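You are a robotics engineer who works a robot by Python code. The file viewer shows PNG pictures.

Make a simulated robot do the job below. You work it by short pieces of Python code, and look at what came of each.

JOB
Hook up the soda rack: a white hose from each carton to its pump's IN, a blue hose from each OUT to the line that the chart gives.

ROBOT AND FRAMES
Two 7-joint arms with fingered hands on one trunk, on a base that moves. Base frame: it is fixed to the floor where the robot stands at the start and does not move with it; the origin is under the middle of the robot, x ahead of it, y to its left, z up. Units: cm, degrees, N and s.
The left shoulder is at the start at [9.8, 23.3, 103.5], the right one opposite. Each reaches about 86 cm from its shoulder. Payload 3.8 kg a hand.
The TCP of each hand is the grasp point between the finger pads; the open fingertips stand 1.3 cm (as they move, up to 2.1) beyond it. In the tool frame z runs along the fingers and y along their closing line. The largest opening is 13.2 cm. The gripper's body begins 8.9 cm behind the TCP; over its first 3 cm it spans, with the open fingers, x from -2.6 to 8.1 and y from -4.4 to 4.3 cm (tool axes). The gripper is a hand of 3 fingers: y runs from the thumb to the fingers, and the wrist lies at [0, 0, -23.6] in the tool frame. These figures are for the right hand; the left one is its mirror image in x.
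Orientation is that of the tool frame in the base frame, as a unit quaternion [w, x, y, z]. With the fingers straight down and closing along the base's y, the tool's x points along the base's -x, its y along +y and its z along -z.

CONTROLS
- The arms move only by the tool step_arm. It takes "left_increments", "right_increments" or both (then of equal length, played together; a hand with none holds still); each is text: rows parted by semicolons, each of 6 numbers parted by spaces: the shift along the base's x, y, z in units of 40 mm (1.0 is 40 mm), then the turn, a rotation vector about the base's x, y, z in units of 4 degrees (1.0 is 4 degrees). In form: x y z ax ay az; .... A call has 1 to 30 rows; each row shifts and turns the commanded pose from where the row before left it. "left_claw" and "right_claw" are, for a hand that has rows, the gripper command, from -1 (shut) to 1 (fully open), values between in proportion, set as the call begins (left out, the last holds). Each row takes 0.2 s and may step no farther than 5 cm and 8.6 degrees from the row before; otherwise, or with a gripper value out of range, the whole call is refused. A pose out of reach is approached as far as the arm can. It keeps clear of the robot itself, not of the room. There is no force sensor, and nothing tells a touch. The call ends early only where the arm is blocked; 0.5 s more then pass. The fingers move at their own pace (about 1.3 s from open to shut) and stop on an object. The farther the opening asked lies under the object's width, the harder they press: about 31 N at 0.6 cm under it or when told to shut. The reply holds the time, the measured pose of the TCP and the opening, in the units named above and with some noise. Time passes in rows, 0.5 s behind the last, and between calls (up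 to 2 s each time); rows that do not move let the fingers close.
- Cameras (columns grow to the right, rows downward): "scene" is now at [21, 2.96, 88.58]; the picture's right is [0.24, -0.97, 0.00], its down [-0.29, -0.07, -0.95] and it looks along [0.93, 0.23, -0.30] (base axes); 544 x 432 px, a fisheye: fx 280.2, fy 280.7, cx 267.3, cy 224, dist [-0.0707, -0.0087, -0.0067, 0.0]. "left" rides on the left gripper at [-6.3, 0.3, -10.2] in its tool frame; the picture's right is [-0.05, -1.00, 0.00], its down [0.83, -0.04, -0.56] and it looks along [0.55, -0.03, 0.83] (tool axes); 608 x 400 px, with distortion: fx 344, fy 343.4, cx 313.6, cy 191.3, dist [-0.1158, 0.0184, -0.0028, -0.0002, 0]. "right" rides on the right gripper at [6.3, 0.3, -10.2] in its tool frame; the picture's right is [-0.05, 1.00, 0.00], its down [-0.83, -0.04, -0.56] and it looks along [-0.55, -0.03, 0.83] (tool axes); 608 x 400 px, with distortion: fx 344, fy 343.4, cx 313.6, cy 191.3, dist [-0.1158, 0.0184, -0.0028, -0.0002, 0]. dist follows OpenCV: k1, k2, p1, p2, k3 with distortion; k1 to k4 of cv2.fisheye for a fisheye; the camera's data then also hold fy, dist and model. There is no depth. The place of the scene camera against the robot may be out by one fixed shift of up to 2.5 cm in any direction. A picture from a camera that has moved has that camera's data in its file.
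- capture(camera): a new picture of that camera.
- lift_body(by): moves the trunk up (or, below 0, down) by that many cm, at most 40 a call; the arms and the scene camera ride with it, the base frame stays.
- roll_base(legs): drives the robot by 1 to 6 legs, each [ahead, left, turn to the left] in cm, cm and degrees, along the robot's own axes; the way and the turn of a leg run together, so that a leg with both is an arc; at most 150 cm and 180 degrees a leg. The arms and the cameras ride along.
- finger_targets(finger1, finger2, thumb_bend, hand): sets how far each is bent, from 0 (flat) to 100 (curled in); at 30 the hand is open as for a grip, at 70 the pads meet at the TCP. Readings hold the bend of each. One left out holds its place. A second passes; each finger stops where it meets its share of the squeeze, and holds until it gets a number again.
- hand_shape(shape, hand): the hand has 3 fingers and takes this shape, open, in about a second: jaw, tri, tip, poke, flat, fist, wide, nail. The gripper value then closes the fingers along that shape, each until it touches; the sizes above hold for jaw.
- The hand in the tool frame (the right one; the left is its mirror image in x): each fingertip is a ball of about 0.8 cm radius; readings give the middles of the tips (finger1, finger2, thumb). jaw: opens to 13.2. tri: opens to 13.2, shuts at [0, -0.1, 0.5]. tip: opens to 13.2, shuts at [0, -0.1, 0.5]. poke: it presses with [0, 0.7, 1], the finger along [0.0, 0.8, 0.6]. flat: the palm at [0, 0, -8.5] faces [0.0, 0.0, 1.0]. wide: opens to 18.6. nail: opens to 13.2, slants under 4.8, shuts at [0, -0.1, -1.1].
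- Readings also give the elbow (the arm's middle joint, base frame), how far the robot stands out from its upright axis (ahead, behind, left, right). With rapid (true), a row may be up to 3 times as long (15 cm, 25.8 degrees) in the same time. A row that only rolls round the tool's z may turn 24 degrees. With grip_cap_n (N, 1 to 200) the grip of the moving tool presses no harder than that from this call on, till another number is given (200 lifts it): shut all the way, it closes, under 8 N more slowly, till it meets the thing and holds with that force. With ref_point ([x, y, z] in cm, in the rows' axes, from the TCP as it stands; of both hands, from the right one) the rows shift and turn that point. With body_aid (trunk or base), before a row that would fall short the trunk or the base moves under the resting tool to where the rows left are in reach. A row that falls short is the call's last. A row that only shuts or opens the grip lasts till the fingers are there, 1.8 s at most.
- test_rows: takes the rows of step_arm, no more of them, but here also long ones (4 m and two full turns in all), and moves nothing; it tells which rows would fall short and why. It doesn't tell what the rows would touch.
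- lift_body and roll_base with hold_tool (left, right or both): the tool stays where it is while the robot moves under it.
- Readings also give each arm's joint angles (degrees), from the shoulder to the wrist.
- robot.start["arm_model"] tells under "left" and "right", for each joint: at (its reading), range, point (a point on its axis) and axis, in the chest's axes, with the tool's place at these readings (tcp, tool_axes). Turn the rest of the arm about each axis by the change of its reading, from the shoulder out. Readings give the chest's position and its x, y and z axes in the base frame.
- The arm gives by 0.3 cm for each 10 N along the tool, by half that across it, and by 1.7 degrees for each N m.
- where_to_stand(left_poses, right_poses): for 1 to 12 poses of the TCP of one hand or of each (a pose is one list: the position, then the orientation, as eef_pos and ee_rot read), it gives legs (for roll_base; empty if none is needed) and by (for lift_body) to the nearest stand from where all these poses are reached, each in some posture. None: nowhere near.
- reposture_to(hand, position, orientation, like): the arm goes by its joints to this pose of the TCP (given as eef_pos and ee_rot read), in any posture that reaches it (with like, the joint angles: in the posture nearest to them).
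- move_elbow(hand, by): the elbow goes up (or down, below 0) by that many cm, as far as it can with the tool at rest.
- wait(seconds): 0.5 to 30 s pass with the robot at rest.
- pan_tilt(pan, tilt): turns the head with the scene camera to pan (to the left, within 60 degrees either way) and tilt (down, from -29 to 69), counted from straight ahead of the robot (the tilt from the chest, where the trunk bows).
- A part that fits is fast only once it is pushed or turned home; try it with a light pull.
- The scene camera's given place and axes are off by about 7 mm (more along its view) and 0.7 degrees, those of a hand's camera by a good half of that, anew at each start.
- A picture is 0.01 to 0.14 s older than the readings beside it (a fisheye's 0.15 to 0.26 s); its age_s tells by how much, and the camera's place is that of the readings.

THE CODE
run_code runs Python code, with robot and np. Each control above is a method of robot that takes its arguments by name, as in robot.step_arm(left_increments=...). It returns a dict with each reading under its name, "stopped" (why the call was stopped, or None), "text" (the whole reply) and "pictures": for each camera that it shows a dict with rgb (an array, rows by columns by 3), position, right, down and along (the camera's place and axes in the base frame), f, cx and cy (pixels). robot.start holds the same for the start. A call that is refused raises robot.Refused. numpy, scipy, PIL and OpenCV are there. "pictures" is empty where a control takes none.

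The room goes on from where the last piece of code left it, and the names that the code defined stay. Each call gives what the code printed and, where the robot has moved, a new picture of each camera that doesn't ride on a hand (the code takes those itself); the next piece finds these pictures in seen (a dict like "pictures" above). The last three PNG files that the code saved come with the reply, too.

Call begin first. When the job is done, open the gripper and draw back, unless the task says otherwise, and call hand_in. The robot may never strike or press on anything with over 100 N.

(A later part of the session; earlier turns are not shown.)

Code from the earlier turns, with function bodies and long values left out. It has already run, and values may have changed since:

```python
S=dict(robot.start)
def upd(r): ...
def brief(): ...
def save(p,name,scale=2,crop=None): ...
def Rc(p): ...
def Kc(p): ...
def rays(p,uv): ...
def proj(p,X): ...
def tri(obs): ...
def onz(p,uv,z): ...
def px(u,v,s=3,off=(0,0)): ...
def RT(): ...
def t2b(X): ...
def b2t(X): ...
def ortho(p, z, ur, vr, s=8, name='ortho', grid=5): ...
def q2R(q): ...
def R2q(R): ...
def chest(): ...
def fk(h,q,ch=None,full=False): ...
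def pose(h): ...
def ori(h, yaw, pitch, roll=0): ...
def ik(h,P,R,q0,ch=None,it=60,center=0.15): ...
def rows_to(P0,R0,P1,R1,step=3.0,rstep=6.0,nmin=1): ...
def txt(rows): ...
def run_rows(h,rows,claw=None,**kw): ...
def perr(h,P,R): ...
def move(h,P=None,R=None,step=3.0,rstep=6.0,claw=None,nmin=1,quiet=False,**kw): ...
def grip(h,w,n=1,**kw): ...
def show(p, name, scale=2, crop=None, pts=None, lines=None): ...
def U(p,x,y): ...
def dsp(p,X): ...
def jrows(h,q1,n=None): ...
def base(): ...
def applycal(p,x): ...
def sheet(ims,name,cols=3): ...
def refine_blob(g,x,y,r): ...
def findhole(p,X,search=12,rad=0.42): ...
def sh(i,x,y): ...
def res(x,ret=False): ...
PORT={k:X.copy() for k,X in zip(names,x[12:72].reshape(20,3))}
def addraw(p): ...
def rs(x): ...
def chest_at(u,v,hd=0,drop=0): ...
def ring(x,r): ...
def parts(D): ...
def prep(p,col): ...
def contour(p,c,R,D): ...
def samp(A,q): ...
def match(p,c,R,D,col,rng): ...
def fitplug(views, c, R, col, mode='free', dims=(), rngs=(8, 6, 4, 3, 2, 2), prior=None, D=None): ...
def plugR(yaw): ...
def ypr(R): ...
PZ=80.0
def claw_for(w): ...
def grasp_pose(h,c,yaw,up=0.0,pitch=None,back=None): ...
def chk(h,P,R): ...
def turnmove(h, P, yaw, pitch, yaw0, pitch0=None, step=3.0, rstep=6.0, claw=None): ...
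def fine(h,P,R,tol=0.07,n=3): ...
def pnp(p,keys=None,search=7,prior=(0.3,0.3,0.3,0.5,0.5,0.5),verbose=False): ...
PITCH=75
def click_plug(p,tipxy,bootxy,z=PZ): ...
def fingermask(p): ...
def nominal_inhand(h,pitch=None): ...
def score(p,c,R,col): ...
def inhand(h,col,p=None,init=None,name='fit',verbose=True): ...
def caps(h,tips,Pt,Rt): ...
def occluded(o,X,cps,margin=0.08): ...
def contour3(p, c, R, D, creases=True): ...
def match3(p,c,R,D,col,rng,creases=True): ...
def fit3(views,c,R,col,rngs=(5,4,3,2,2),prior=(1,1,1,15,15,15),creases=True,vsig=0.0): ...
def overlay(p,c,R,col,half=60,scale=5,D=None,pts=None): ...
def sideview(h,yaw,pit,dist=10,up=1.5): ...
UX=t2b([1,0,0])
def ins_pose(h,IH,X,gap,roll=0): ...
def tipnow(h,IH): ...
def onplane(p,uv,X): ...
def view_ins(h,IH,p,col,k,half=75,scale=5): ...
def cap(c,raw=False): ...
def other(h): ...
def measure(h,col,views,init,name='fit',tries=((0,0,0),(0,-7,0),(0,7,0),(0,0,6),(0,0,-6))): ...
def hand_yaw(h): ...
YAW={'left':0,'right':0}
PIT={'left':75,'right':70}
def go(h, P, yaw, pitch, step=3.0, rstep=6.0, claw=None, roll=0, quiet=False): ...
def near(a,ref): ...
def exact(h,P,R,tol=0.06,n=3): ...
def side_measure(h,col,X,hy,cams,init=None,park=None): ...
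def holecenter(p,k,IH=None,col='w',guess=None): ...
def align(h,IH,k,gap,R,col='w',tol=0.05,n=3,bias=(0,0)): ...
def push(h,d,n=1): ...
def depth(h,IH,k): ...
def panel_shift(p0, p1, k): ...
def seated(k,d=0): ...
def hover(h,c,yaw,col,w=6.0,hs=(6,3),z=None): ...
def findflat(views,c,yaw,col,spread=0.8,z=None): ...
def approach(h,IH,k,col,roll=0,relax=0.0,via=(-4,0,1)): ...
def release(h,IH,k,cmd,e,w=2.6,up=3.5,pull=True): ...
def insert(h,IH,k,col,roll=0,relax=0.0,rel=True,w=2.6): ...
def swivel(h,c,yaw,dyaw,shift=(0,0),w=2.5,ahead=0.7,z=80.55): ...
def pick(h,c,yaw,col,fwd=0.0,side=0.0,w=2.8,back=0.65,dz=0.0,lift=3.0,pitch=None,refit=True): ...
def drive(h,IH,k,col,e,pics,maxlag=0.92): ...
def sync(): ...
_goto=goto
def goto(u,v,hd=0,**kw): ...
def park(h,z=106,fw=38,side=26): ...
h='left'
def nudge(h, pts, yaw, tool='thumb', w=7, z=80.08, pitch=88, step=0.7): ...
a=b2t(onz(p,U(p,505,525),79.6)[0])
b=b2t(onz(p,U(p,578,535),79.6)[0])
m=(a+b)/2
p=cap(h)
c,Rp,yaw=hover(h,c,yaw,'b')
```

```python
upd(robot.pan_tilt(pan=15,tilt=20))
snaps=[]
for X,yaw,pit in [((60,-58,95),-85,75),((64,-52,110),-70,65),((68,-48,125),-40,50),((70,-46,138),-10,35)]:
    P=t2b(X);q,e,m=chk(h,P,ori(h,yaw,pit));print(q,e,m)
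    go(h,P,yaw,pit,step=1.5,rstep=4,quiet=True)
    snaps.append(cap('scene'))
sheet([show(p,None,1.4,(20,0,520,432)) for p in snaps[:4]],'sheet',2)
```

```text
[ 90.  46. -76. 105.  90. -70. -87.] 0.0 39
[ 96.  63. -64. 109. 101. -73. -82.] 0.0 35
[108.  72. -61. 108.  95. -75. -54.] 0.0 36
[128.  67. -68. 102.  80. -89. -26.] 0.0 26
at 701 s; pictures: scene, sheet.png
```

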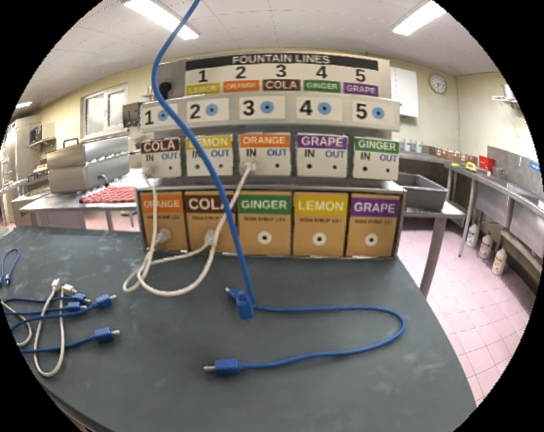

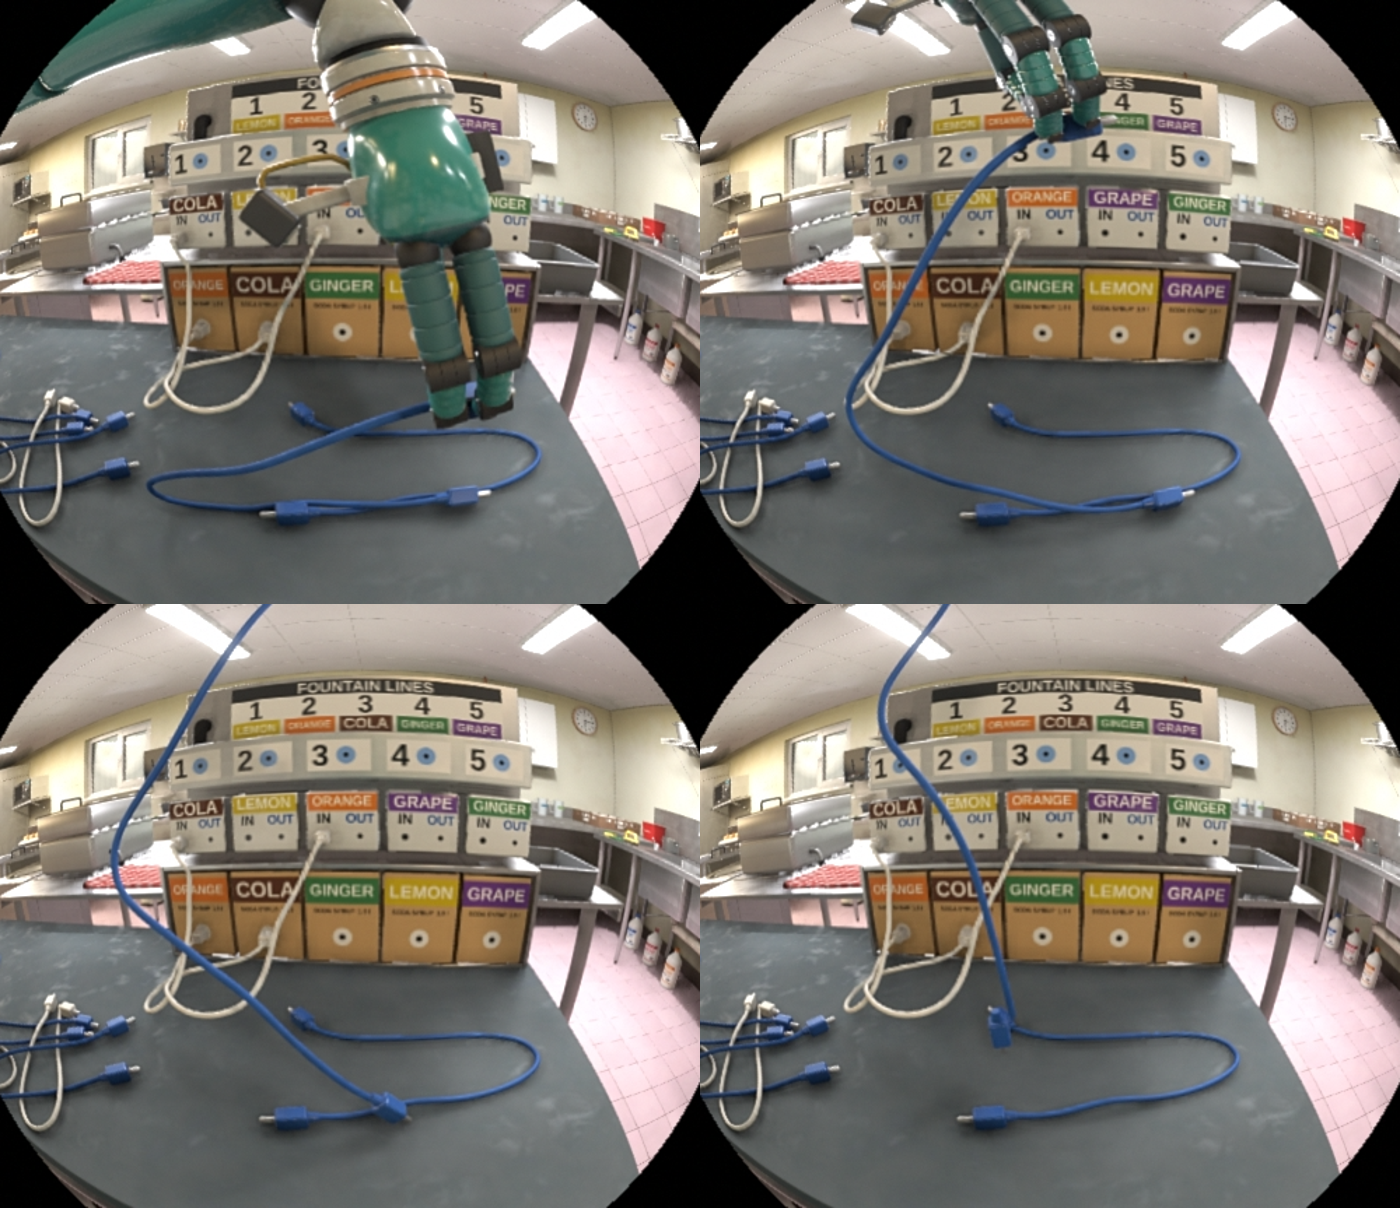

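```python
import inspect
print(base()); print(pose('left')[0], b2t(pose('left')[0]), b2t(pose('right')[0]))
print(YAW,PIT)
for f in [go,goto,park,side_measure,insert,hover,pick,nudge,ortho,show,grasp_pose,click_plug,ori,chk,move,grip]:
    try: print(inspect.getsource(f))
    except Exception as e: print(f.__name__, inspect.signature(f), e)
p=cap('scene'); show(p,'s.png',2)
```

```text
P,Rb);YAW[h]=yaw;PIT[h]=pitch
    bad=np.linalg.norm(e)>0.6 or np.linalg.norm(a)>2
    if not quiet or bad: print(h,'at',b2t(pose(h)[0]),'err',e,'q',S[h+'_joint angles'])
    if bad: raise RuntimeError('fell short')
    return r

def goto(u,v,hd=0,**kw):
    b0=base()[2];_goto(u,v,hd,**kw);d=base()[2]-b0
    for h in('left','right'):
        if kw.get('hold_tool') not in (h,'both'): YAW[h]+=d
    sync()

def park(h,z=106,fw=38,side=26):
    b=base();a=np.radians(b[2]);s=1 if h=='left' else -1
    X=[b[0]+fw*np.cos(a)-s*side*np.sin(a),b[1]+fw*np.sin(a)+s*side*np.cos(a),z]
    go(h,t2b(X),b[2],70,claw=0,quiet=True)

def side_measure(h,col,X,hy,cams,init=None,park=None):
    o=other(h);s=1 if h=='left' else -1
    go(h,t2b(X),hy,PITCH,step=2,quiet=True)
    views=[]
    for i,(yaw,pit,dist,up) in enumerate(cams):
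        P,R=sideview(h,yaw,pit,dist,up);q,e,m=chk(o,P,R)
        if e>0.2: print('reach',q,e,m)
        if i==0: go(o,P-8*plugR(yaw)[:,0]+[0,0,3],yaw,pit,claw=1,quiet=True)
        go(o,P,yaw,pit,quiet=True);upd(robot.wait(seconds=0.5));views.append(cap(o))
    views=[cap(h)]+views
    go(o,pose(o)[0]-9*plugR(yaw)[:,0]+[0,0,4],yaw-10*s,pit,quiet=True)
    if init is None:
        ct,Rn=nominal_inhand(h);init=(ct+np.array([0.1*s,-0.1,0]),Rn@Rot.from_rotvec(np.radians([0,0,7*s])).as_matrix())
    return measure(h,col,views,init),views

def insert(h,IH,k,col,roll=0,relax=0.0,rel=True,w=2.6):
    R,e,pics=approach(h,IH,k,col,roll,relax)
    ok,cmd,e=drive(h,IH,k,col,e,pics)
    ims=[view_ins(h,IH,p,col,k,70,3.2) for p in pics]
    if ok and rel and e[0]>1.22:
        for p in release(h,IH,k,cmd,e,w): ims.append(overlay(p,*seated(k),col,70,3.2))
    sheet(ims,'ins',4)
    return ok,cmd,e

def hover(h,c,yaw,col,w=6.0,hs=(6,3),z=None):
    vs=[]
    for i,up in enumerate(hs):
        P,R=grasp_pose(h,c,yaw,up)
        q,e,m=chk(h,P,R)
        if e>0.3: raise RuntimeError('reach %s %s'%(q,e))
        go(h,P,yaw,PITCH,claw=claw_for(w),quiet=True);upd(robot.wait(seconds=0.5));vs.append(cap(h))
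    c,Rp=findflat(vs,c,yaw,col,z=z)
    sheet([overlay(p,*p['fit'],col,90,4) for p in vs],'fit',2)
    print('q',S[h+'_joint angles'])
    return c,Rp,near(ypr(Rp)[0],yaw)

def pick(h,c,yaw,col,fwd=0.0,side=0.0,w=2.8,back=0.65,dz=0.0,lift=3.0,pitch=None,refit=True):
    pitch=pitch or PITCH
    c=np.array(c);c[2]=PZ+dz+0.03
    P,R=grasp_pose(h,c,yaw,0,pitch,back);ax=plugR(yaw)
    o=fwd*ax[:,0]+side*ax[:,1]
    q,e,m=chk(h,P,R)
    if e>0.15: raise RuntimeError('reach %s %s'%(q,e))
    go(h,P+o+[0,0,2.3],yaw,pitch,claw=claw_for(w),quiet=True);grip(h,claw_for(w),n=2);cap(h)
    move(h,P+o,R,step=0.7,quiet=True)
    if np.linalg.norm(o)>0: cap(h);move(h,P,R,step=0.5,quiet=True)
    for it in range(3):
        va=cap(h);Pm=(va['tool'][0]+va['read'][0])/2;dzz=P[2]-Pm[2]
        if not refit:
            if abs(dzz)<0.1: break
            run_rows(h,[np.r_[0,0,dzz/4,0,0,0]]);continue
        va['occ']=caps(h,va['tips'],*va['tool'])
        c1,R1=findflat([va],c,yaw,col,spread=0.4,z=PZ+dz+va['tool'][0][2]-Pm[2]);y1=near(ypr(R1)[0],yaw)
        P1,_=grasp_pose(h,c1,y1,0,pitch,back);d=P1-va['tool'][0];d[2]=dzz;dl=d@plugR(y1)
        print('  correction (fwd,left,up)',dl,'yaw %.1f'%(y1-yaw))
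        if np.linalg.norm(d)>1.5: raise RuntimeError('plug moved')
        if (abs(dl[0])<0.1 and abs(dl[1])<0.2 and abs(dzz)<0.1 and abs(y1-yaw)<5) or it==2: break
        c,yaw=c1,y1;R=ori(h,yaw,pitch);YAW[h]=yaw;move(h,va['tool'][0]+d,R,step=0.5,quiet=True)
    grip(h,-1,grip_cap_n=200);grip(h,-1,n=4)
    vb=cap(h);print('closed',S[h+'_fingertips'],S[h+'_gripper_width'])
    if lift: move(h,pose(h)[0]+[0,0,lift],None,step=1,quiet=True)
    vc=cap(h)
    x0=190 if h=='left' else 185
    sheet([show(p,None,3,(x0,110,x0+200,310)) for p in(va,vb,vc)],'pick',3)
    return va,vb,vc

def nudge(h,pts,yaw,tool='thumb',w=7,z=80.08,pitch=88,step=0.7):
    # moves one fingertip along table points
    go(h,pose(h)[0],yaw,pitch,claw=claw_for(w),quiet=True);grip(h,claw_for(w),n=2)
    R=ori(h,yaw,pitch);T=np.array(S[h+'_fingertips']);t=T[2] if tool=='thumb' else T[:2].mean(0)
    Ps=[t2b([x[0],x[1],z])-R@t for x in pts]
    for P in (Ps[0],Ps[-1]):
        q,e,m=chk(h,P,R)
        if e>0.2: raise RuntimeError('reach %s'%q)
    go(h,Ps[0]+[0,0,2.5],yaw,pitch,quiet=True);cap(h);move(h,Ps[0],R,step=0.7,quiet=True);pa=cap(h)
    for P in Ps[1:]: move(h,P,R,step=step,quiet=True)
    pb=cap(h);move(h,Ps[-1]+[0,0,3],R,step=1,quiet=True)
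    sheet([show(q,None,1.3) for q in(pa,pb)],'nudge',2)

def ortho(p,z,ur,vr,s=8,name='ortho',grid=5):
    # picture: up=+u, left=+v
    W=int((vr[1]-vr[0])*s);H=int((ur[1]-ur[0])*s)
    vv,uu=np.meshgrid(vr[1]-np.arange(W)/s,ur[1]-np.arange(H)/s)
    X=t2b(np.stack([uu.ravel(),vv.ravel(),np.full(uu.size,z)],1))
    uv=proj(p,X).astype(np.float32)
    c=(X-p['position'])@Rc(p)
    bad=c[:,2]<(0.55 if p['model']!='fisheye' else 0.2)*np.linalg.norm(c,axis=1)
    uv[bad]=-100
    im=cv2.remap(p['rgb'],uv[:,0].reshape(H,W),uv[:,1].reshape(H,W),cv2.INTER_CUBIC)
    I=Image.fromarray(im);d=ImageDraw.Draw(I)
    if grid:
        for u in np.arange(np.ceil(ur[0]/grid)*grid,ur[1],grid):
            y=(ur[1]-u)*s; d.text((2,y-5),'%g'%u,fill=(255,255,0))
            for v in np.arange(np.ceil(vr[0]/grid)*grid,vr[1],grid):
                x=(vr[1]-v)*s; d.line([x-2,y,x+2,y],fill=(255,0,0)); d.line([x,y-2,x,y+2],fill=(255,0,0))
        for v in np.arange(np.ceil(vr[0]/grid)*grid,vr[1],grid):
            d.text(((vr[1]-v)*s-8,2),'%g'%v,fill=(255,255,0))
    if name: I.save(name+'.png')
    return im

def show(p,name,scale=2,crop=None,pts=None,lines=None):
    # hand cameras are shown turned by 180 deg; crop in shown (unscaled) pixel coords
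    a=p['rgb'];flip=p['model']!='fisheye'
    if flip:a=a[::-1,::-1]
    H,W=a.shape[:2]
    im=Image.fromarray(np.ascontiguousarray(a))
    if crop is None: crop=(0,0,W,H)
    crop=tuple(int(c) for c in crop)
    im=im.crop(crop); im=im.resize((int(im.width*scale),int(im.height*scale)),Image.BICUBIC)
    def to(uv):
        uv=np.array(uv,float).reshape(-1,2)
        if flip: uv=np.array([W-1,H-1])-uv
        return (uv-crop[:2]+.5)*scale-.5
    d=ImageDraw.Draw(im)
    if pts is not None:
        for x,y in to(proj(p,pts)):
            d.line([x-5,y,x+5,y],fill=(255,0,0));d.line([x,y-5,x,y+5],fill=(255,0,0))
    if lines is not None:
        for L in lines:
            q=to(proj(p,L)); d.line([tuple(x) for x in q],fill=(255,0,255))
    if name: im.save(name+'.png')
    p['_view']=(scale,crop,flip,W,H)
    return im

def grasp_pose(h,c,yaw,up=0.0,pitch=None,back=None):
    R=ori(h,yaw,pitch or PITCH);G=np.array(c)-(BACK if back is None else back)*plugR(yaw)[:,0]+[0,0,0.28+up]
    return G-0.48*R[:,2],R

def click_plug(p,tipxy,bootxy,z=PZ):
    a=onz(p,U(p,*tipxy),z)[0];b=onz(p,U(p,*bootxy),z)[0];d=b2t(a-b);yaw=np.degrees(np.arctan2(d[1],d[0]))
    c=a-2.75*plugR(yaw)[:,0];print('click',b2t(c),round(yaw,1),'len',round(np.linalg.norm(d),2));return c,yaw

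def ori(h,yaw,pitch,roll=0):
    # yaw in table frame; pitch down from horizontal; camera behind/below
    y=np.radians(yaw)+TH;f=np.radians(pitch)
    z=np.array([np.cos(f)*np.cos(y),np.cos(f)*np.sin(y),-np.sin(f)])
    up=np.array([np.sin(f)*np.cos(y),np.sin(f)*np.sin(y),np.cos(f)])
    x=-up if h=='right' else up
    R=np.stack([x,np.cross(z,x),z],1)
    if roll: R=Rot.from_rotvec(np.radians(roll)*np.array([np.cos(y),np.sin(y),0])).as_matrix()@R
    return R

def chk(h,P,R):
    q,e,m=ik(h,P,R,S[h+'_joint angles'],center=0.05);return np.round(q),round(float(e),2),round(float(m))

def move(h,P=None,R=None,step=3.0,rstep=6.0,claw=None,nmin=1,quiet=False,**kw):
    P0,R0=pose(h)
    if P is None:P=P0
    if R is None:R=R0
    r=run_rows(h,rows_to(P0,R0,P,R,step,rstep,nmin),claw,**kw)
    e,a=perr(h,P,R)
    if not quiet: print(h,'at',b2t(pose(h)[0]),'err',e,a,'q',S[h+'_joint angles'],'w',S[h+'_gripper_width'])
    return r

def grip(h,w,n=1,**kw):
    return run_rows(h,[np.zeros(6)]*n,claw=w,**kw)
at 703 s; pictures: s.png.png
```

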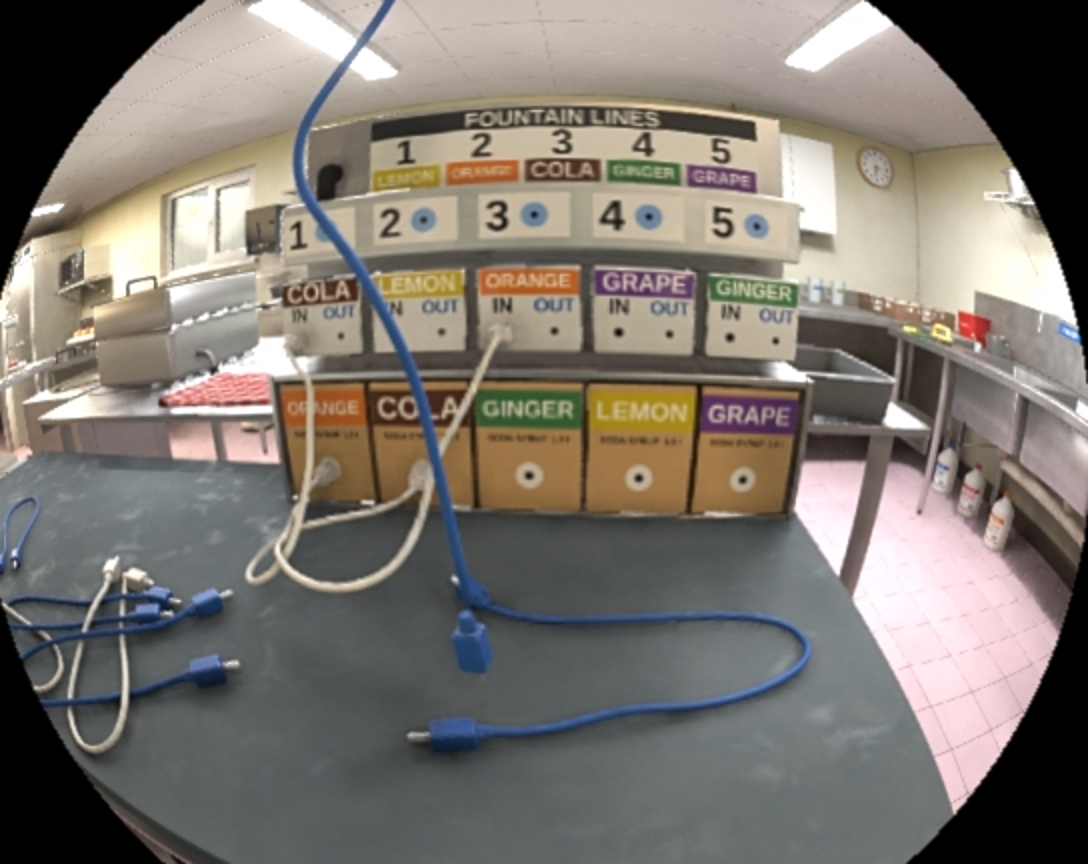

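```python
print(base()); print(b2t(pose('left')[0]), b2t(pose('right')[0]),YAW,PIT)
```

```text
[ 17.06 -51.74 -10.1 ]
[ 69.82 -46.   137.84] [ 49.79 -84.33 106.06] {'left': -10, 'right': np.float64(-9.832422376333142)} {'left': 35, 'right': 70}
at 703 s; pictures: none, as the robot has not moved
```

```python
go('left',t2b([68,-46,141]),-10,33,step=1.5)
goto(17,-25,-10);print(base(),b2t(pose('left')[0]))
upd(robot.pan_tilt(pan=25,tilt=20))
p=cap('scene'); show(p,'s',2)
for X in [(80,-5,140),(86,2,138),(88,5,134),(86,-5,120),(84,-15,106)]:
    print(X,chk('left',t2b(X),ori('left',YAW['left'],35)),chk('left',t2b(X),ori('left',-30,45)))
```

```text
left at [ 68.13 -46.01 141.13] err [ 0.13 -0.01  0.13] q [128.4, 65.6, -62.7, 101.5, 78.9, -94.3, -26.4]
base [ 16.7 -25.2 -10.2] None
[ 16.7 -25.2 -10.2] [ 67.84 -19.49 141.13]
(80, -5, 140) (array([118.,  77., -64.,  84.,  81., -80., -55.]), 0.0, 35) (array([119.,  72., -61.,  63.,  98., -87., -86.]), 0.0, 28)
(86, 2, 138) (array([112.,  77., -63.,  70.,  83., -74., -70.]), 0.0, 41) (array([ 117.,   66.,  -60.,   38.,   96.,  -87., -106.]), 0.0, 28)
(88, 5, 134) (array([106.,  79., -63.,  70.,  84., -68., -73.]), 0.0, 47) (array([ 112.,   67.,  -59.,   36.,   97.,  -84., -111.]), 0.0, 31)
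(86, -5, 120) (array([ 95.,  80., -69.,  97.,  67., -58., -42.]), 0.0, 47) (array([ 94.,  77., -63.,  80.,  95., -62., -82.]), 0.0, 53)
(84, -15, 106) (array([ 87.,  66., -76., 105.,  42., -59., -15.]), 0.0, 39) (array([ 86.,  69., -71.,  95.,  73., -49., -57.]), 0.0, 49)
at 711 s; pictures: scene, s.png
```

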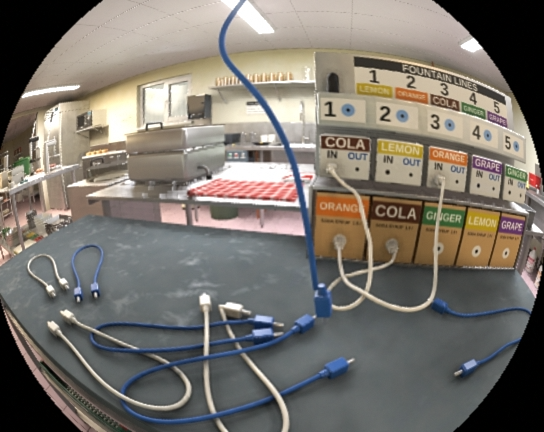

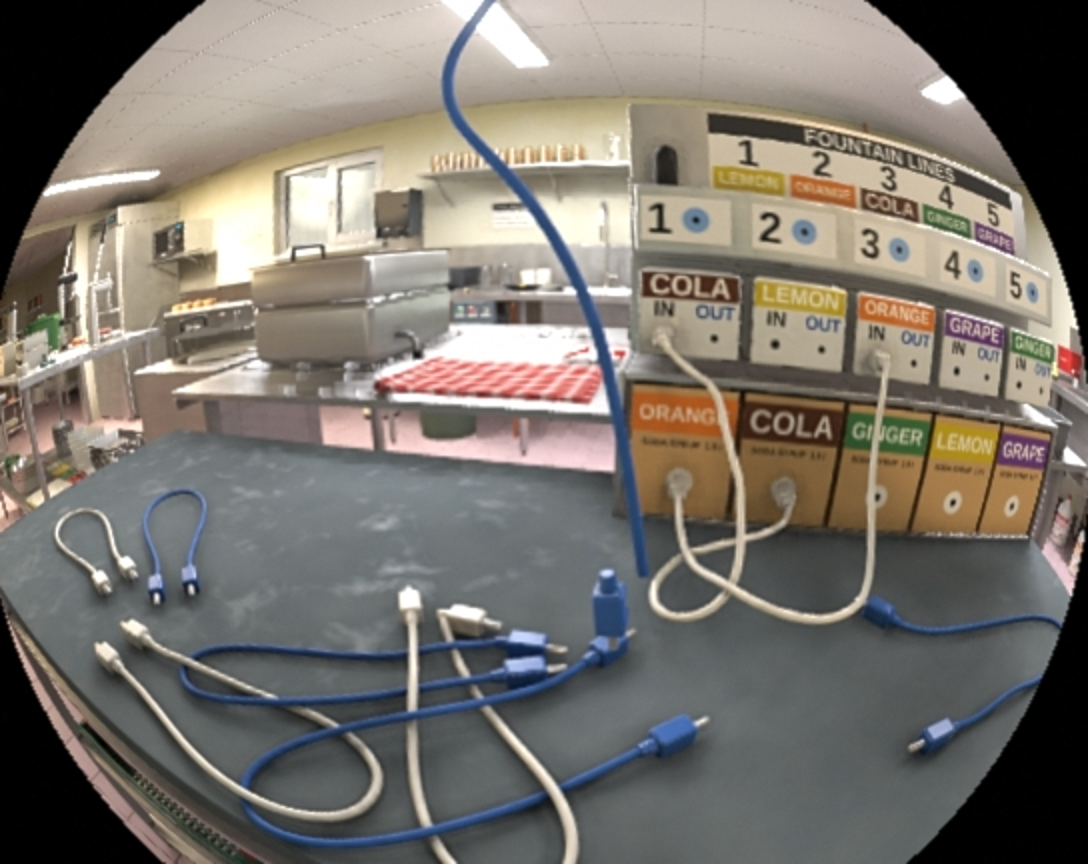

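```python
go('left',t2b([72,-10,142]),-10,33,step=1.5)
go('left',t2b([89,5,140]),-10,33,step=1.2)
upd(robot.wait(seconds=1.5))
p=cap('scene'); show(p,'s',2)
```

```text
left at [ 72.02  -9.89 142.06] err [0.02 0.11 0.06] q [122.6, 76.8, -59.5, 97.6, 80.5, -89.6, -41.2]
left at [ 89.02   4.92 139.86] err [ 0.02 -0.08 -0.14] q [115.0, 73.4, -63.4, 56.7, 83.4, -71.6, -78.9]
at 722 s; pictures: scene, s.png
```

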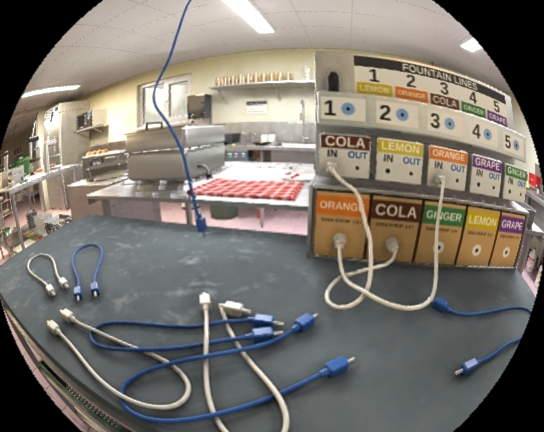

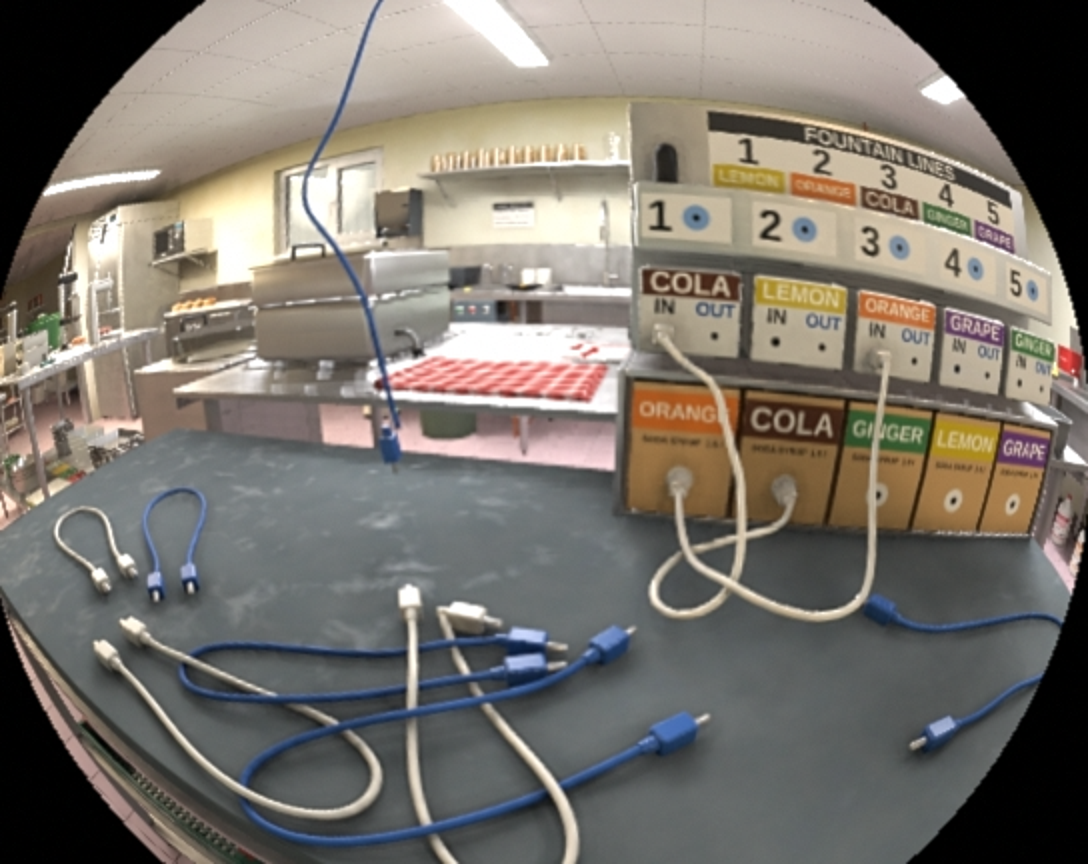

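```python
go('left',t2b([89,3,133]),-10,33,step=1.0,quiet=True)
go('left',t2b([88,-4,126]),-15,36,step=1.0,quiet=True)
p1=cap('scene')
go('left',t2b([86,-12,115]),-22,45,step=1.2,quiet=True)
go('left',t2b([84,-19,106]),-30,58,step=1.2)
p=cap('scene'); sheet([show(q,None,1.5) for q in (p1,p)],'s',2)
```

```text
left at [ 84.11 -19.12 106.01] err [ 0.11 -0.12  0.01] q [93.3, 57.0, -71.4, 80.0, 83.6, -64.7, -64.1]
at 735 s; pictures: scene, s.png
```

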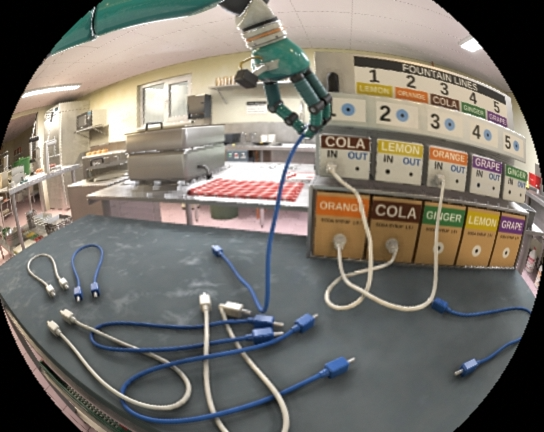

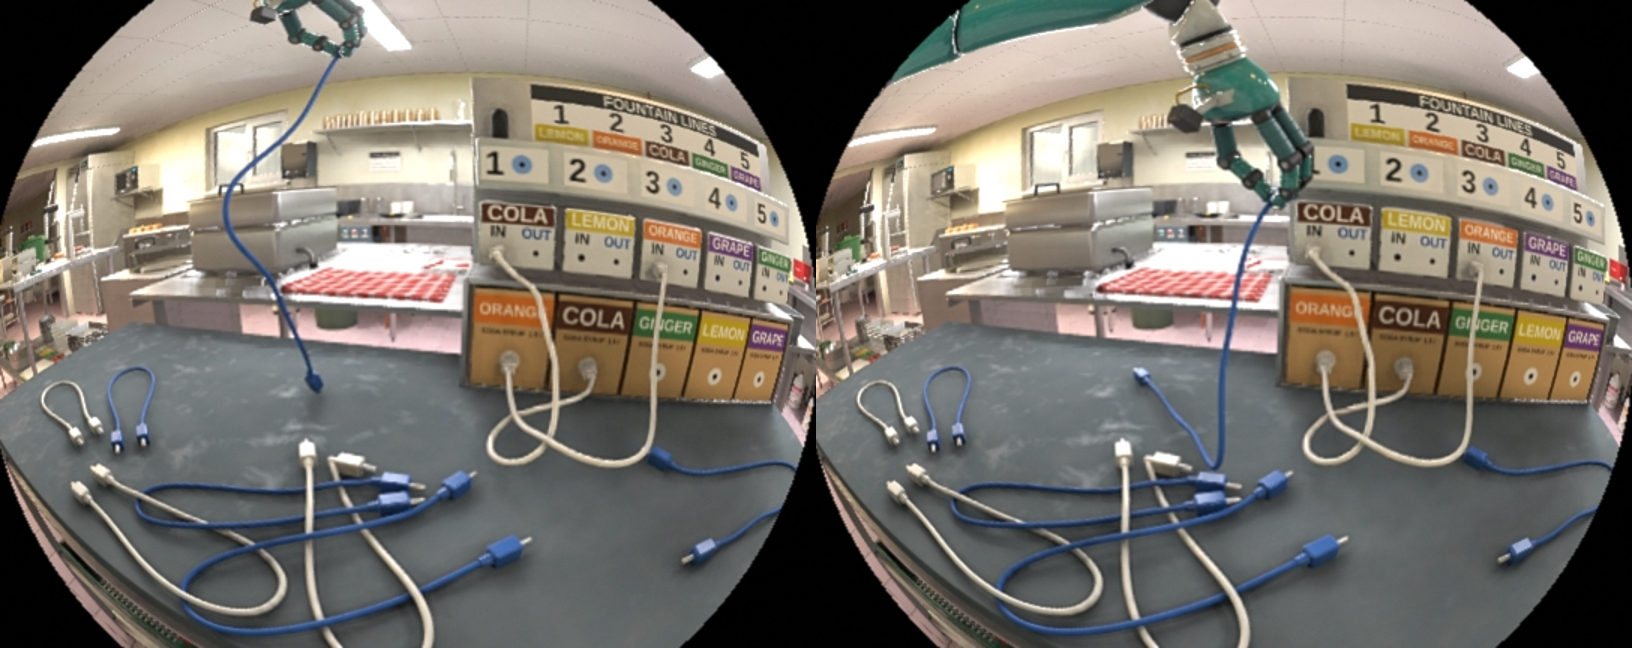

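```python
go('left',t2b([79,-21,103]),-30,68,step=1.2,quiet=True)
goto(19.3,-28,-22,hold_tool='left');print(base(),b2t(pose('left')[0]))
IH,views=side_measure('left','b',(78,-21,101),-30,[(64,50,10,2),(72,62,9,3)])
```

```text
base [ 19.16 -27.8  -22.  ] None
[ 19.16 -27.8  -22.  ] [ 78.93 -20.79 103.01]
  sc 0.79 c [0.84 0.21 1.06] tip [ 3.58 -0.05  1.53] ypr [ 5.49 -5.16  4.94] off 0.02
  sc 0.78 c [0.84 0.2  1.06] tip [ 3.57 -0.11  1.56] ypr [ 6.24 -4.66  4.72] off 0.03
  sc 0.70 c [0.86 0.09 1.06] tip [ 3.53 -0.46  1.66] ypr [11.39 -2.36  4.87] off 0.06
at 750 s; pictures: scene, fit.png
```

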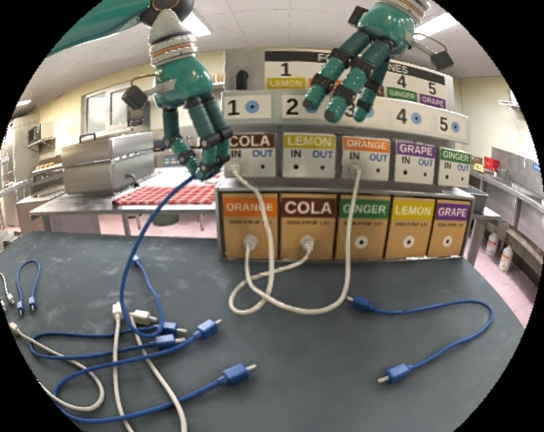

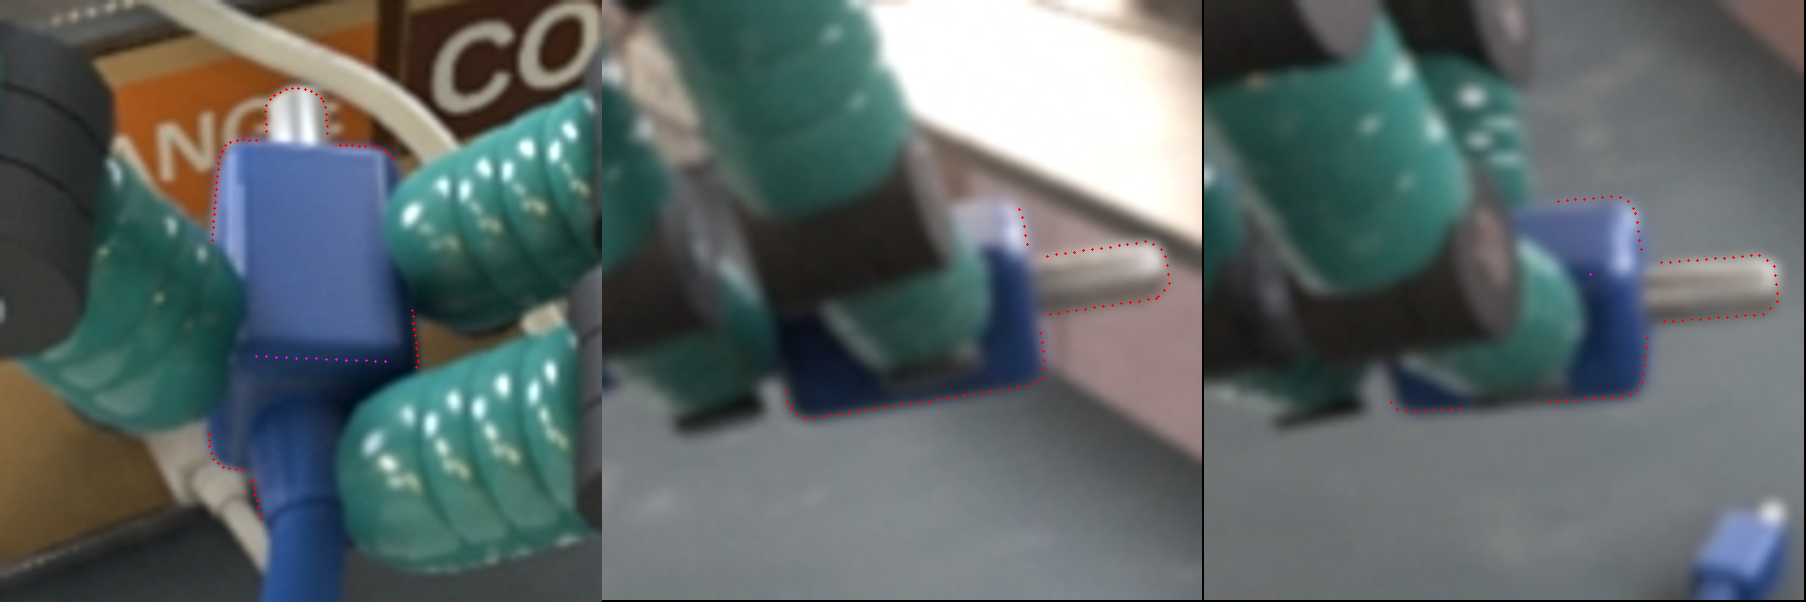

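```python
park('right')
go('left',t2b([80,-25,103]),-15,PITCH,step=1.5,quiet=True)
goto(19.3,-42,-22,hold_tool='left');print(base(),b2t(pose('left')[0]))
P,R=ins_pose('left',IH,PORT['O1'],1.3,0);print(b2t(P),chk('left',P,R),chk('left',P+3.3*UX,R))
ok,cmd,e=insert('left',IH,'O1','b');print(ok,cmd,e)
```

```text
base [ 19.13 -42.2  -21.8 ] None
[ 19.13 -42.2  -21.8 ] [ 80.   -24.66 103.16]
[ 89.53 -27.79  99.34] (array([ 88.,  66., -76.,  66.,  92., -80., -54.]), 0.0, 35) (array([ 89.,  59., -75.,  51.,  92., -81., -63.]), 0.0, 34)
  gap 1.40  dv -0.04 dz -0.07 | hole off [0.05 0.01] r 0.36 con 76 n 45
  gap 0.66  dv -0.03 dz 0.14 | hole off [ 0.05 -0.18] r 0.36 con 75 n 25
  gap 0.61  dv -0.03 dz -0.02 | hole off [0.03 0.03] r 0.36 con 74 n 31
  cmd 0.10 [ 0.11  0.04 -0.1 ]
  cmd 0.50 [ 0.39  0.11 -0.15]
  cmd 0.80 [ 0.72  0.05 -0.06]
  cmd 1.10 [ 0.88  0.1  -0.15]
  cmd 1.40 [ 1.    0.15 -0.09]
  cmd 1.70 [ 1.05  0.12 -0.11]
  cmd 2.00 [ 1.62 -0.03 -0.14]
  cmd 2.30 [ 1.61  0.07 -0.15]
  after light pull [ 1.54  0.   -0.18]
True 2.3 [ 1.61  0.07 -0.15]
at 772 s; pictures: scene, ins.png
```

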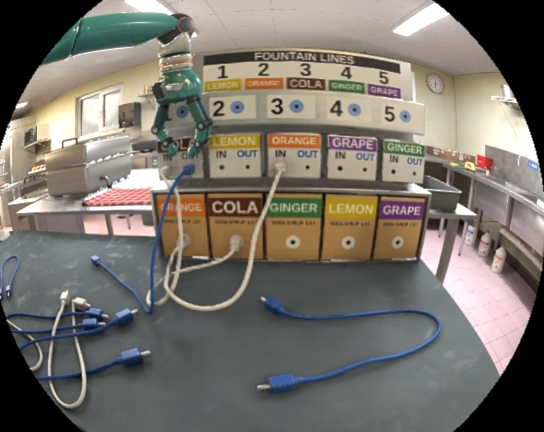

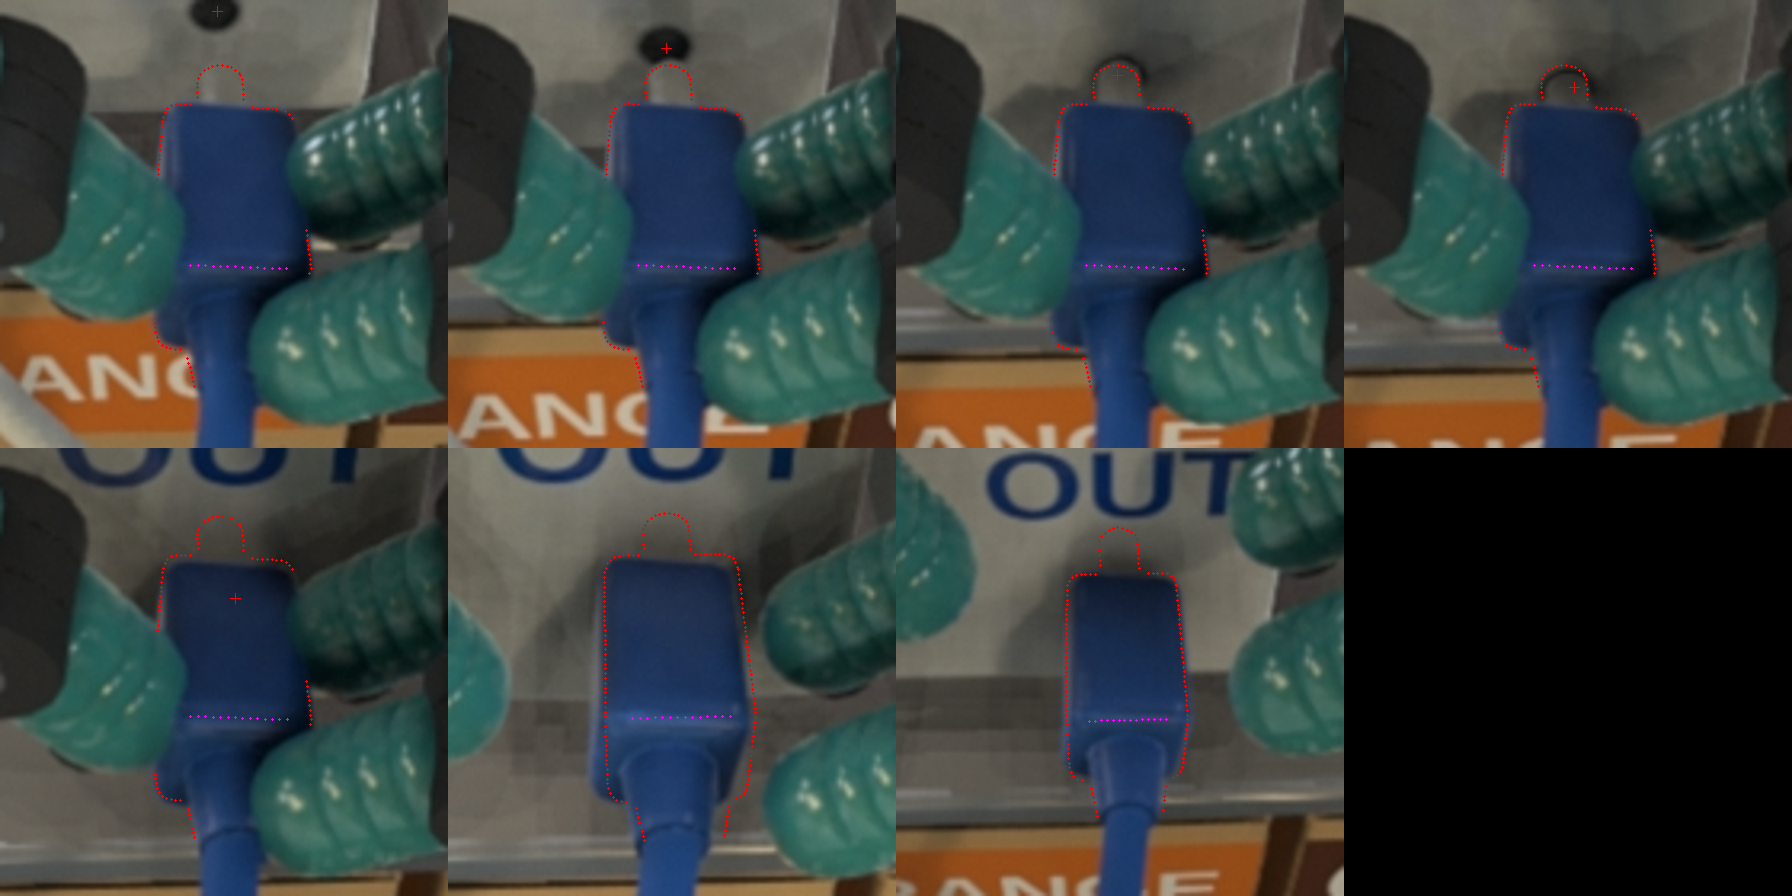

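```python
go('left',t2b([78,-30,108]),0,PITCH,step=2,quiet=True)
goto(15,-52,0);print(base())
go('left',t2b([62,-40,98]),40,PITCH,claw=1)
upd(robot.pan_tilt(pan=10,tilt=30))
p=cap('scene');ortho(p,80,(47,97),(-78,10),12,'o')
p2=cap('left');show(p2,'l',2)
```

```text
base [ 15.25 -52.17   0.1 ] None
[ 15.25 -52.17   0.1 ]
left at [ 61.91 -39.95  97.81] err [-0.09  0.05 -0.19] q [96.6, 48.7, -79.0, 105.5, 82.6, -90.8, 27.1]
at 780 s; pictures: scene, o.png, l.png
```

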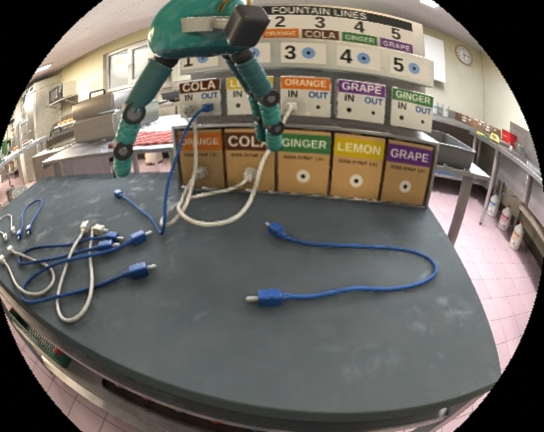

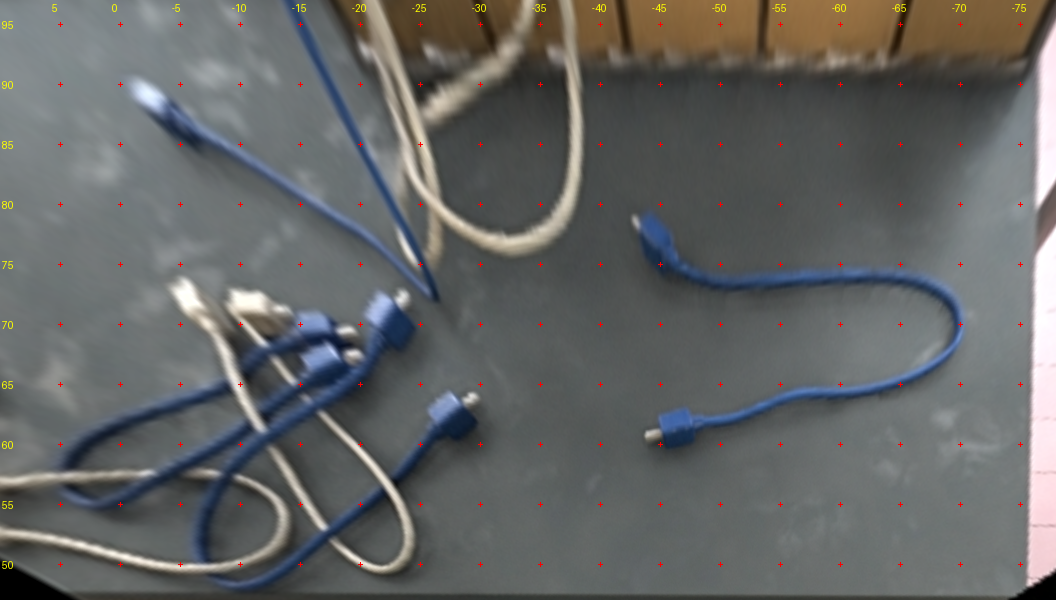

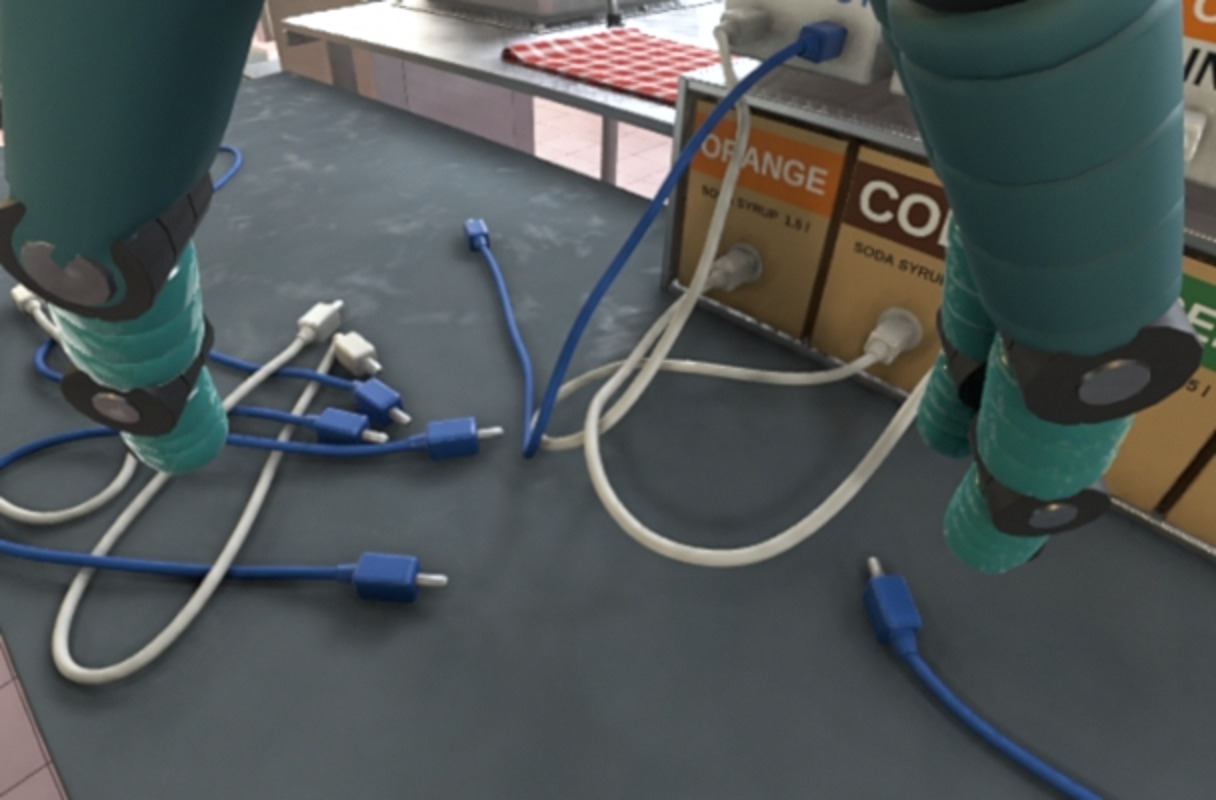

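```python
c=t2b([61.3,-46.4,PZ]);yaw=100
for up in (6,3,0): print(chk('left',*grasp_pose('left',c,yaw,up)))
c,Rp,yaw=hover('left',c,yaw,'b');print(b2t(c),yaw)
```

```text
(array([ 94.,  26., -89.,  78.,  89., -89.,  81.]), 0.0, 26)
(array([ 90.,  24., -89.,  76.,  86., -87.,  81.]), 0.0, 28)
(array([ 87.,  22., -89.,  73.,  83., -86.,  80.]), 0.0, 29)
  view [ 62.06 -46.39  79.92] [105.33   2.05 -88.24] sc 0.90
  view [ 62.16 -46.52  80.  ] [105.57   0.17   0.48] sc 0.81
q [86.7, 24.1, -83.3, 75.7, 81.3, -91.2, 79.8]
[ 62.11 -46.46  79.96] 105.83380984701475
at 784 s; pictures: scene, fit.png
```

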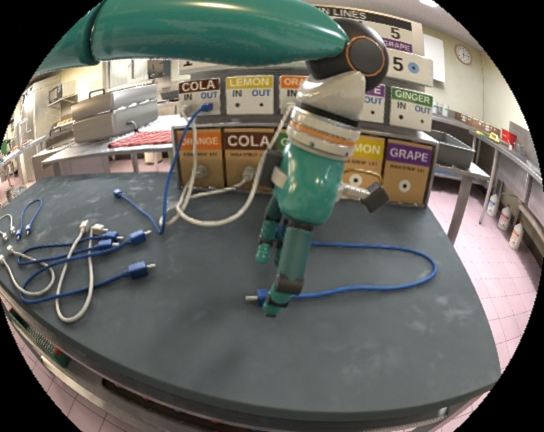

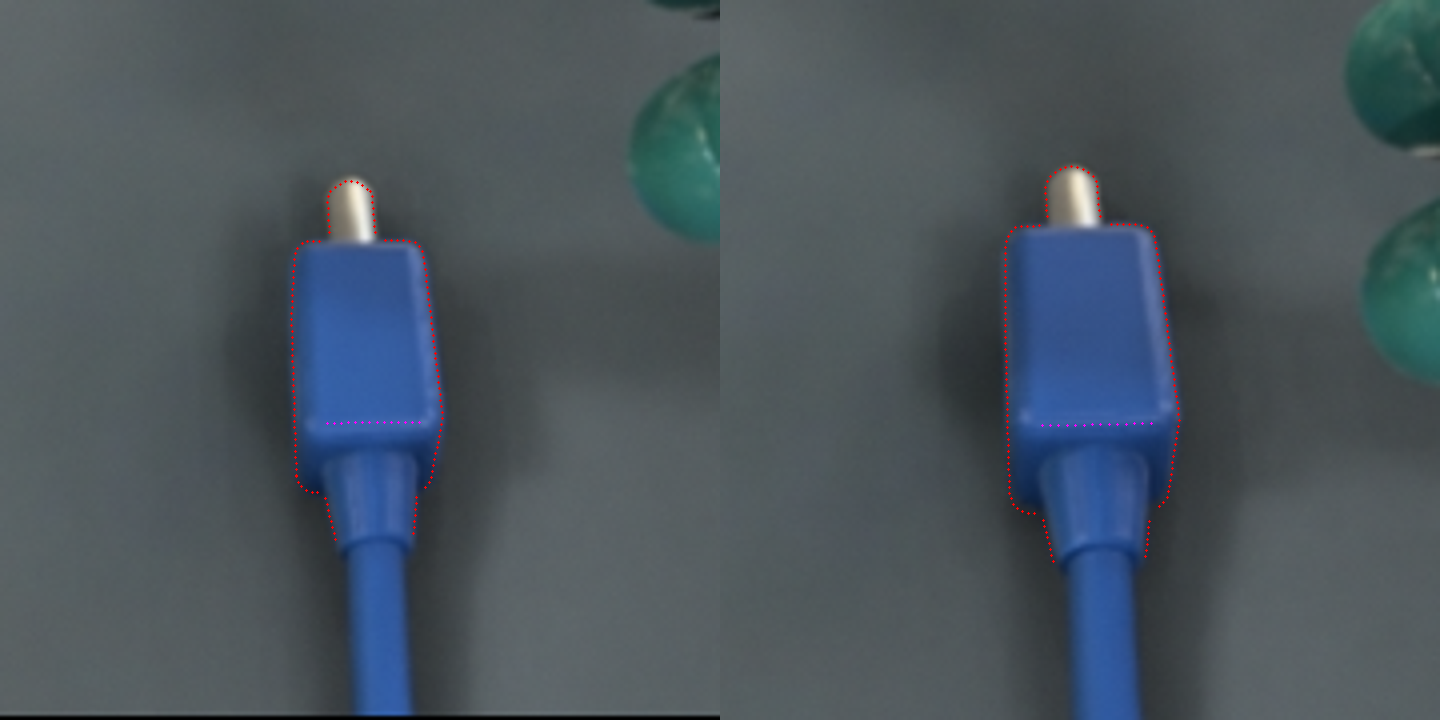

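```python
c=t2b([62.16,-46.52,PZ]);vs=pick('left',c,yaw,'b')
```

```text
view [ 62.23 -46.5   80.02] [105.78   1.84  -0.18] sc 0.86
  correction (fwd,left,up) [-0.01 -0.04 -0.04] yaw -0.1
closed [[-1.19, 1.31, 0.48], [1.2, 1.5, 0.47], [-0.03, -1.23, 0.3]] 1.15
at 790 s; pictures: scene, pick.png
```

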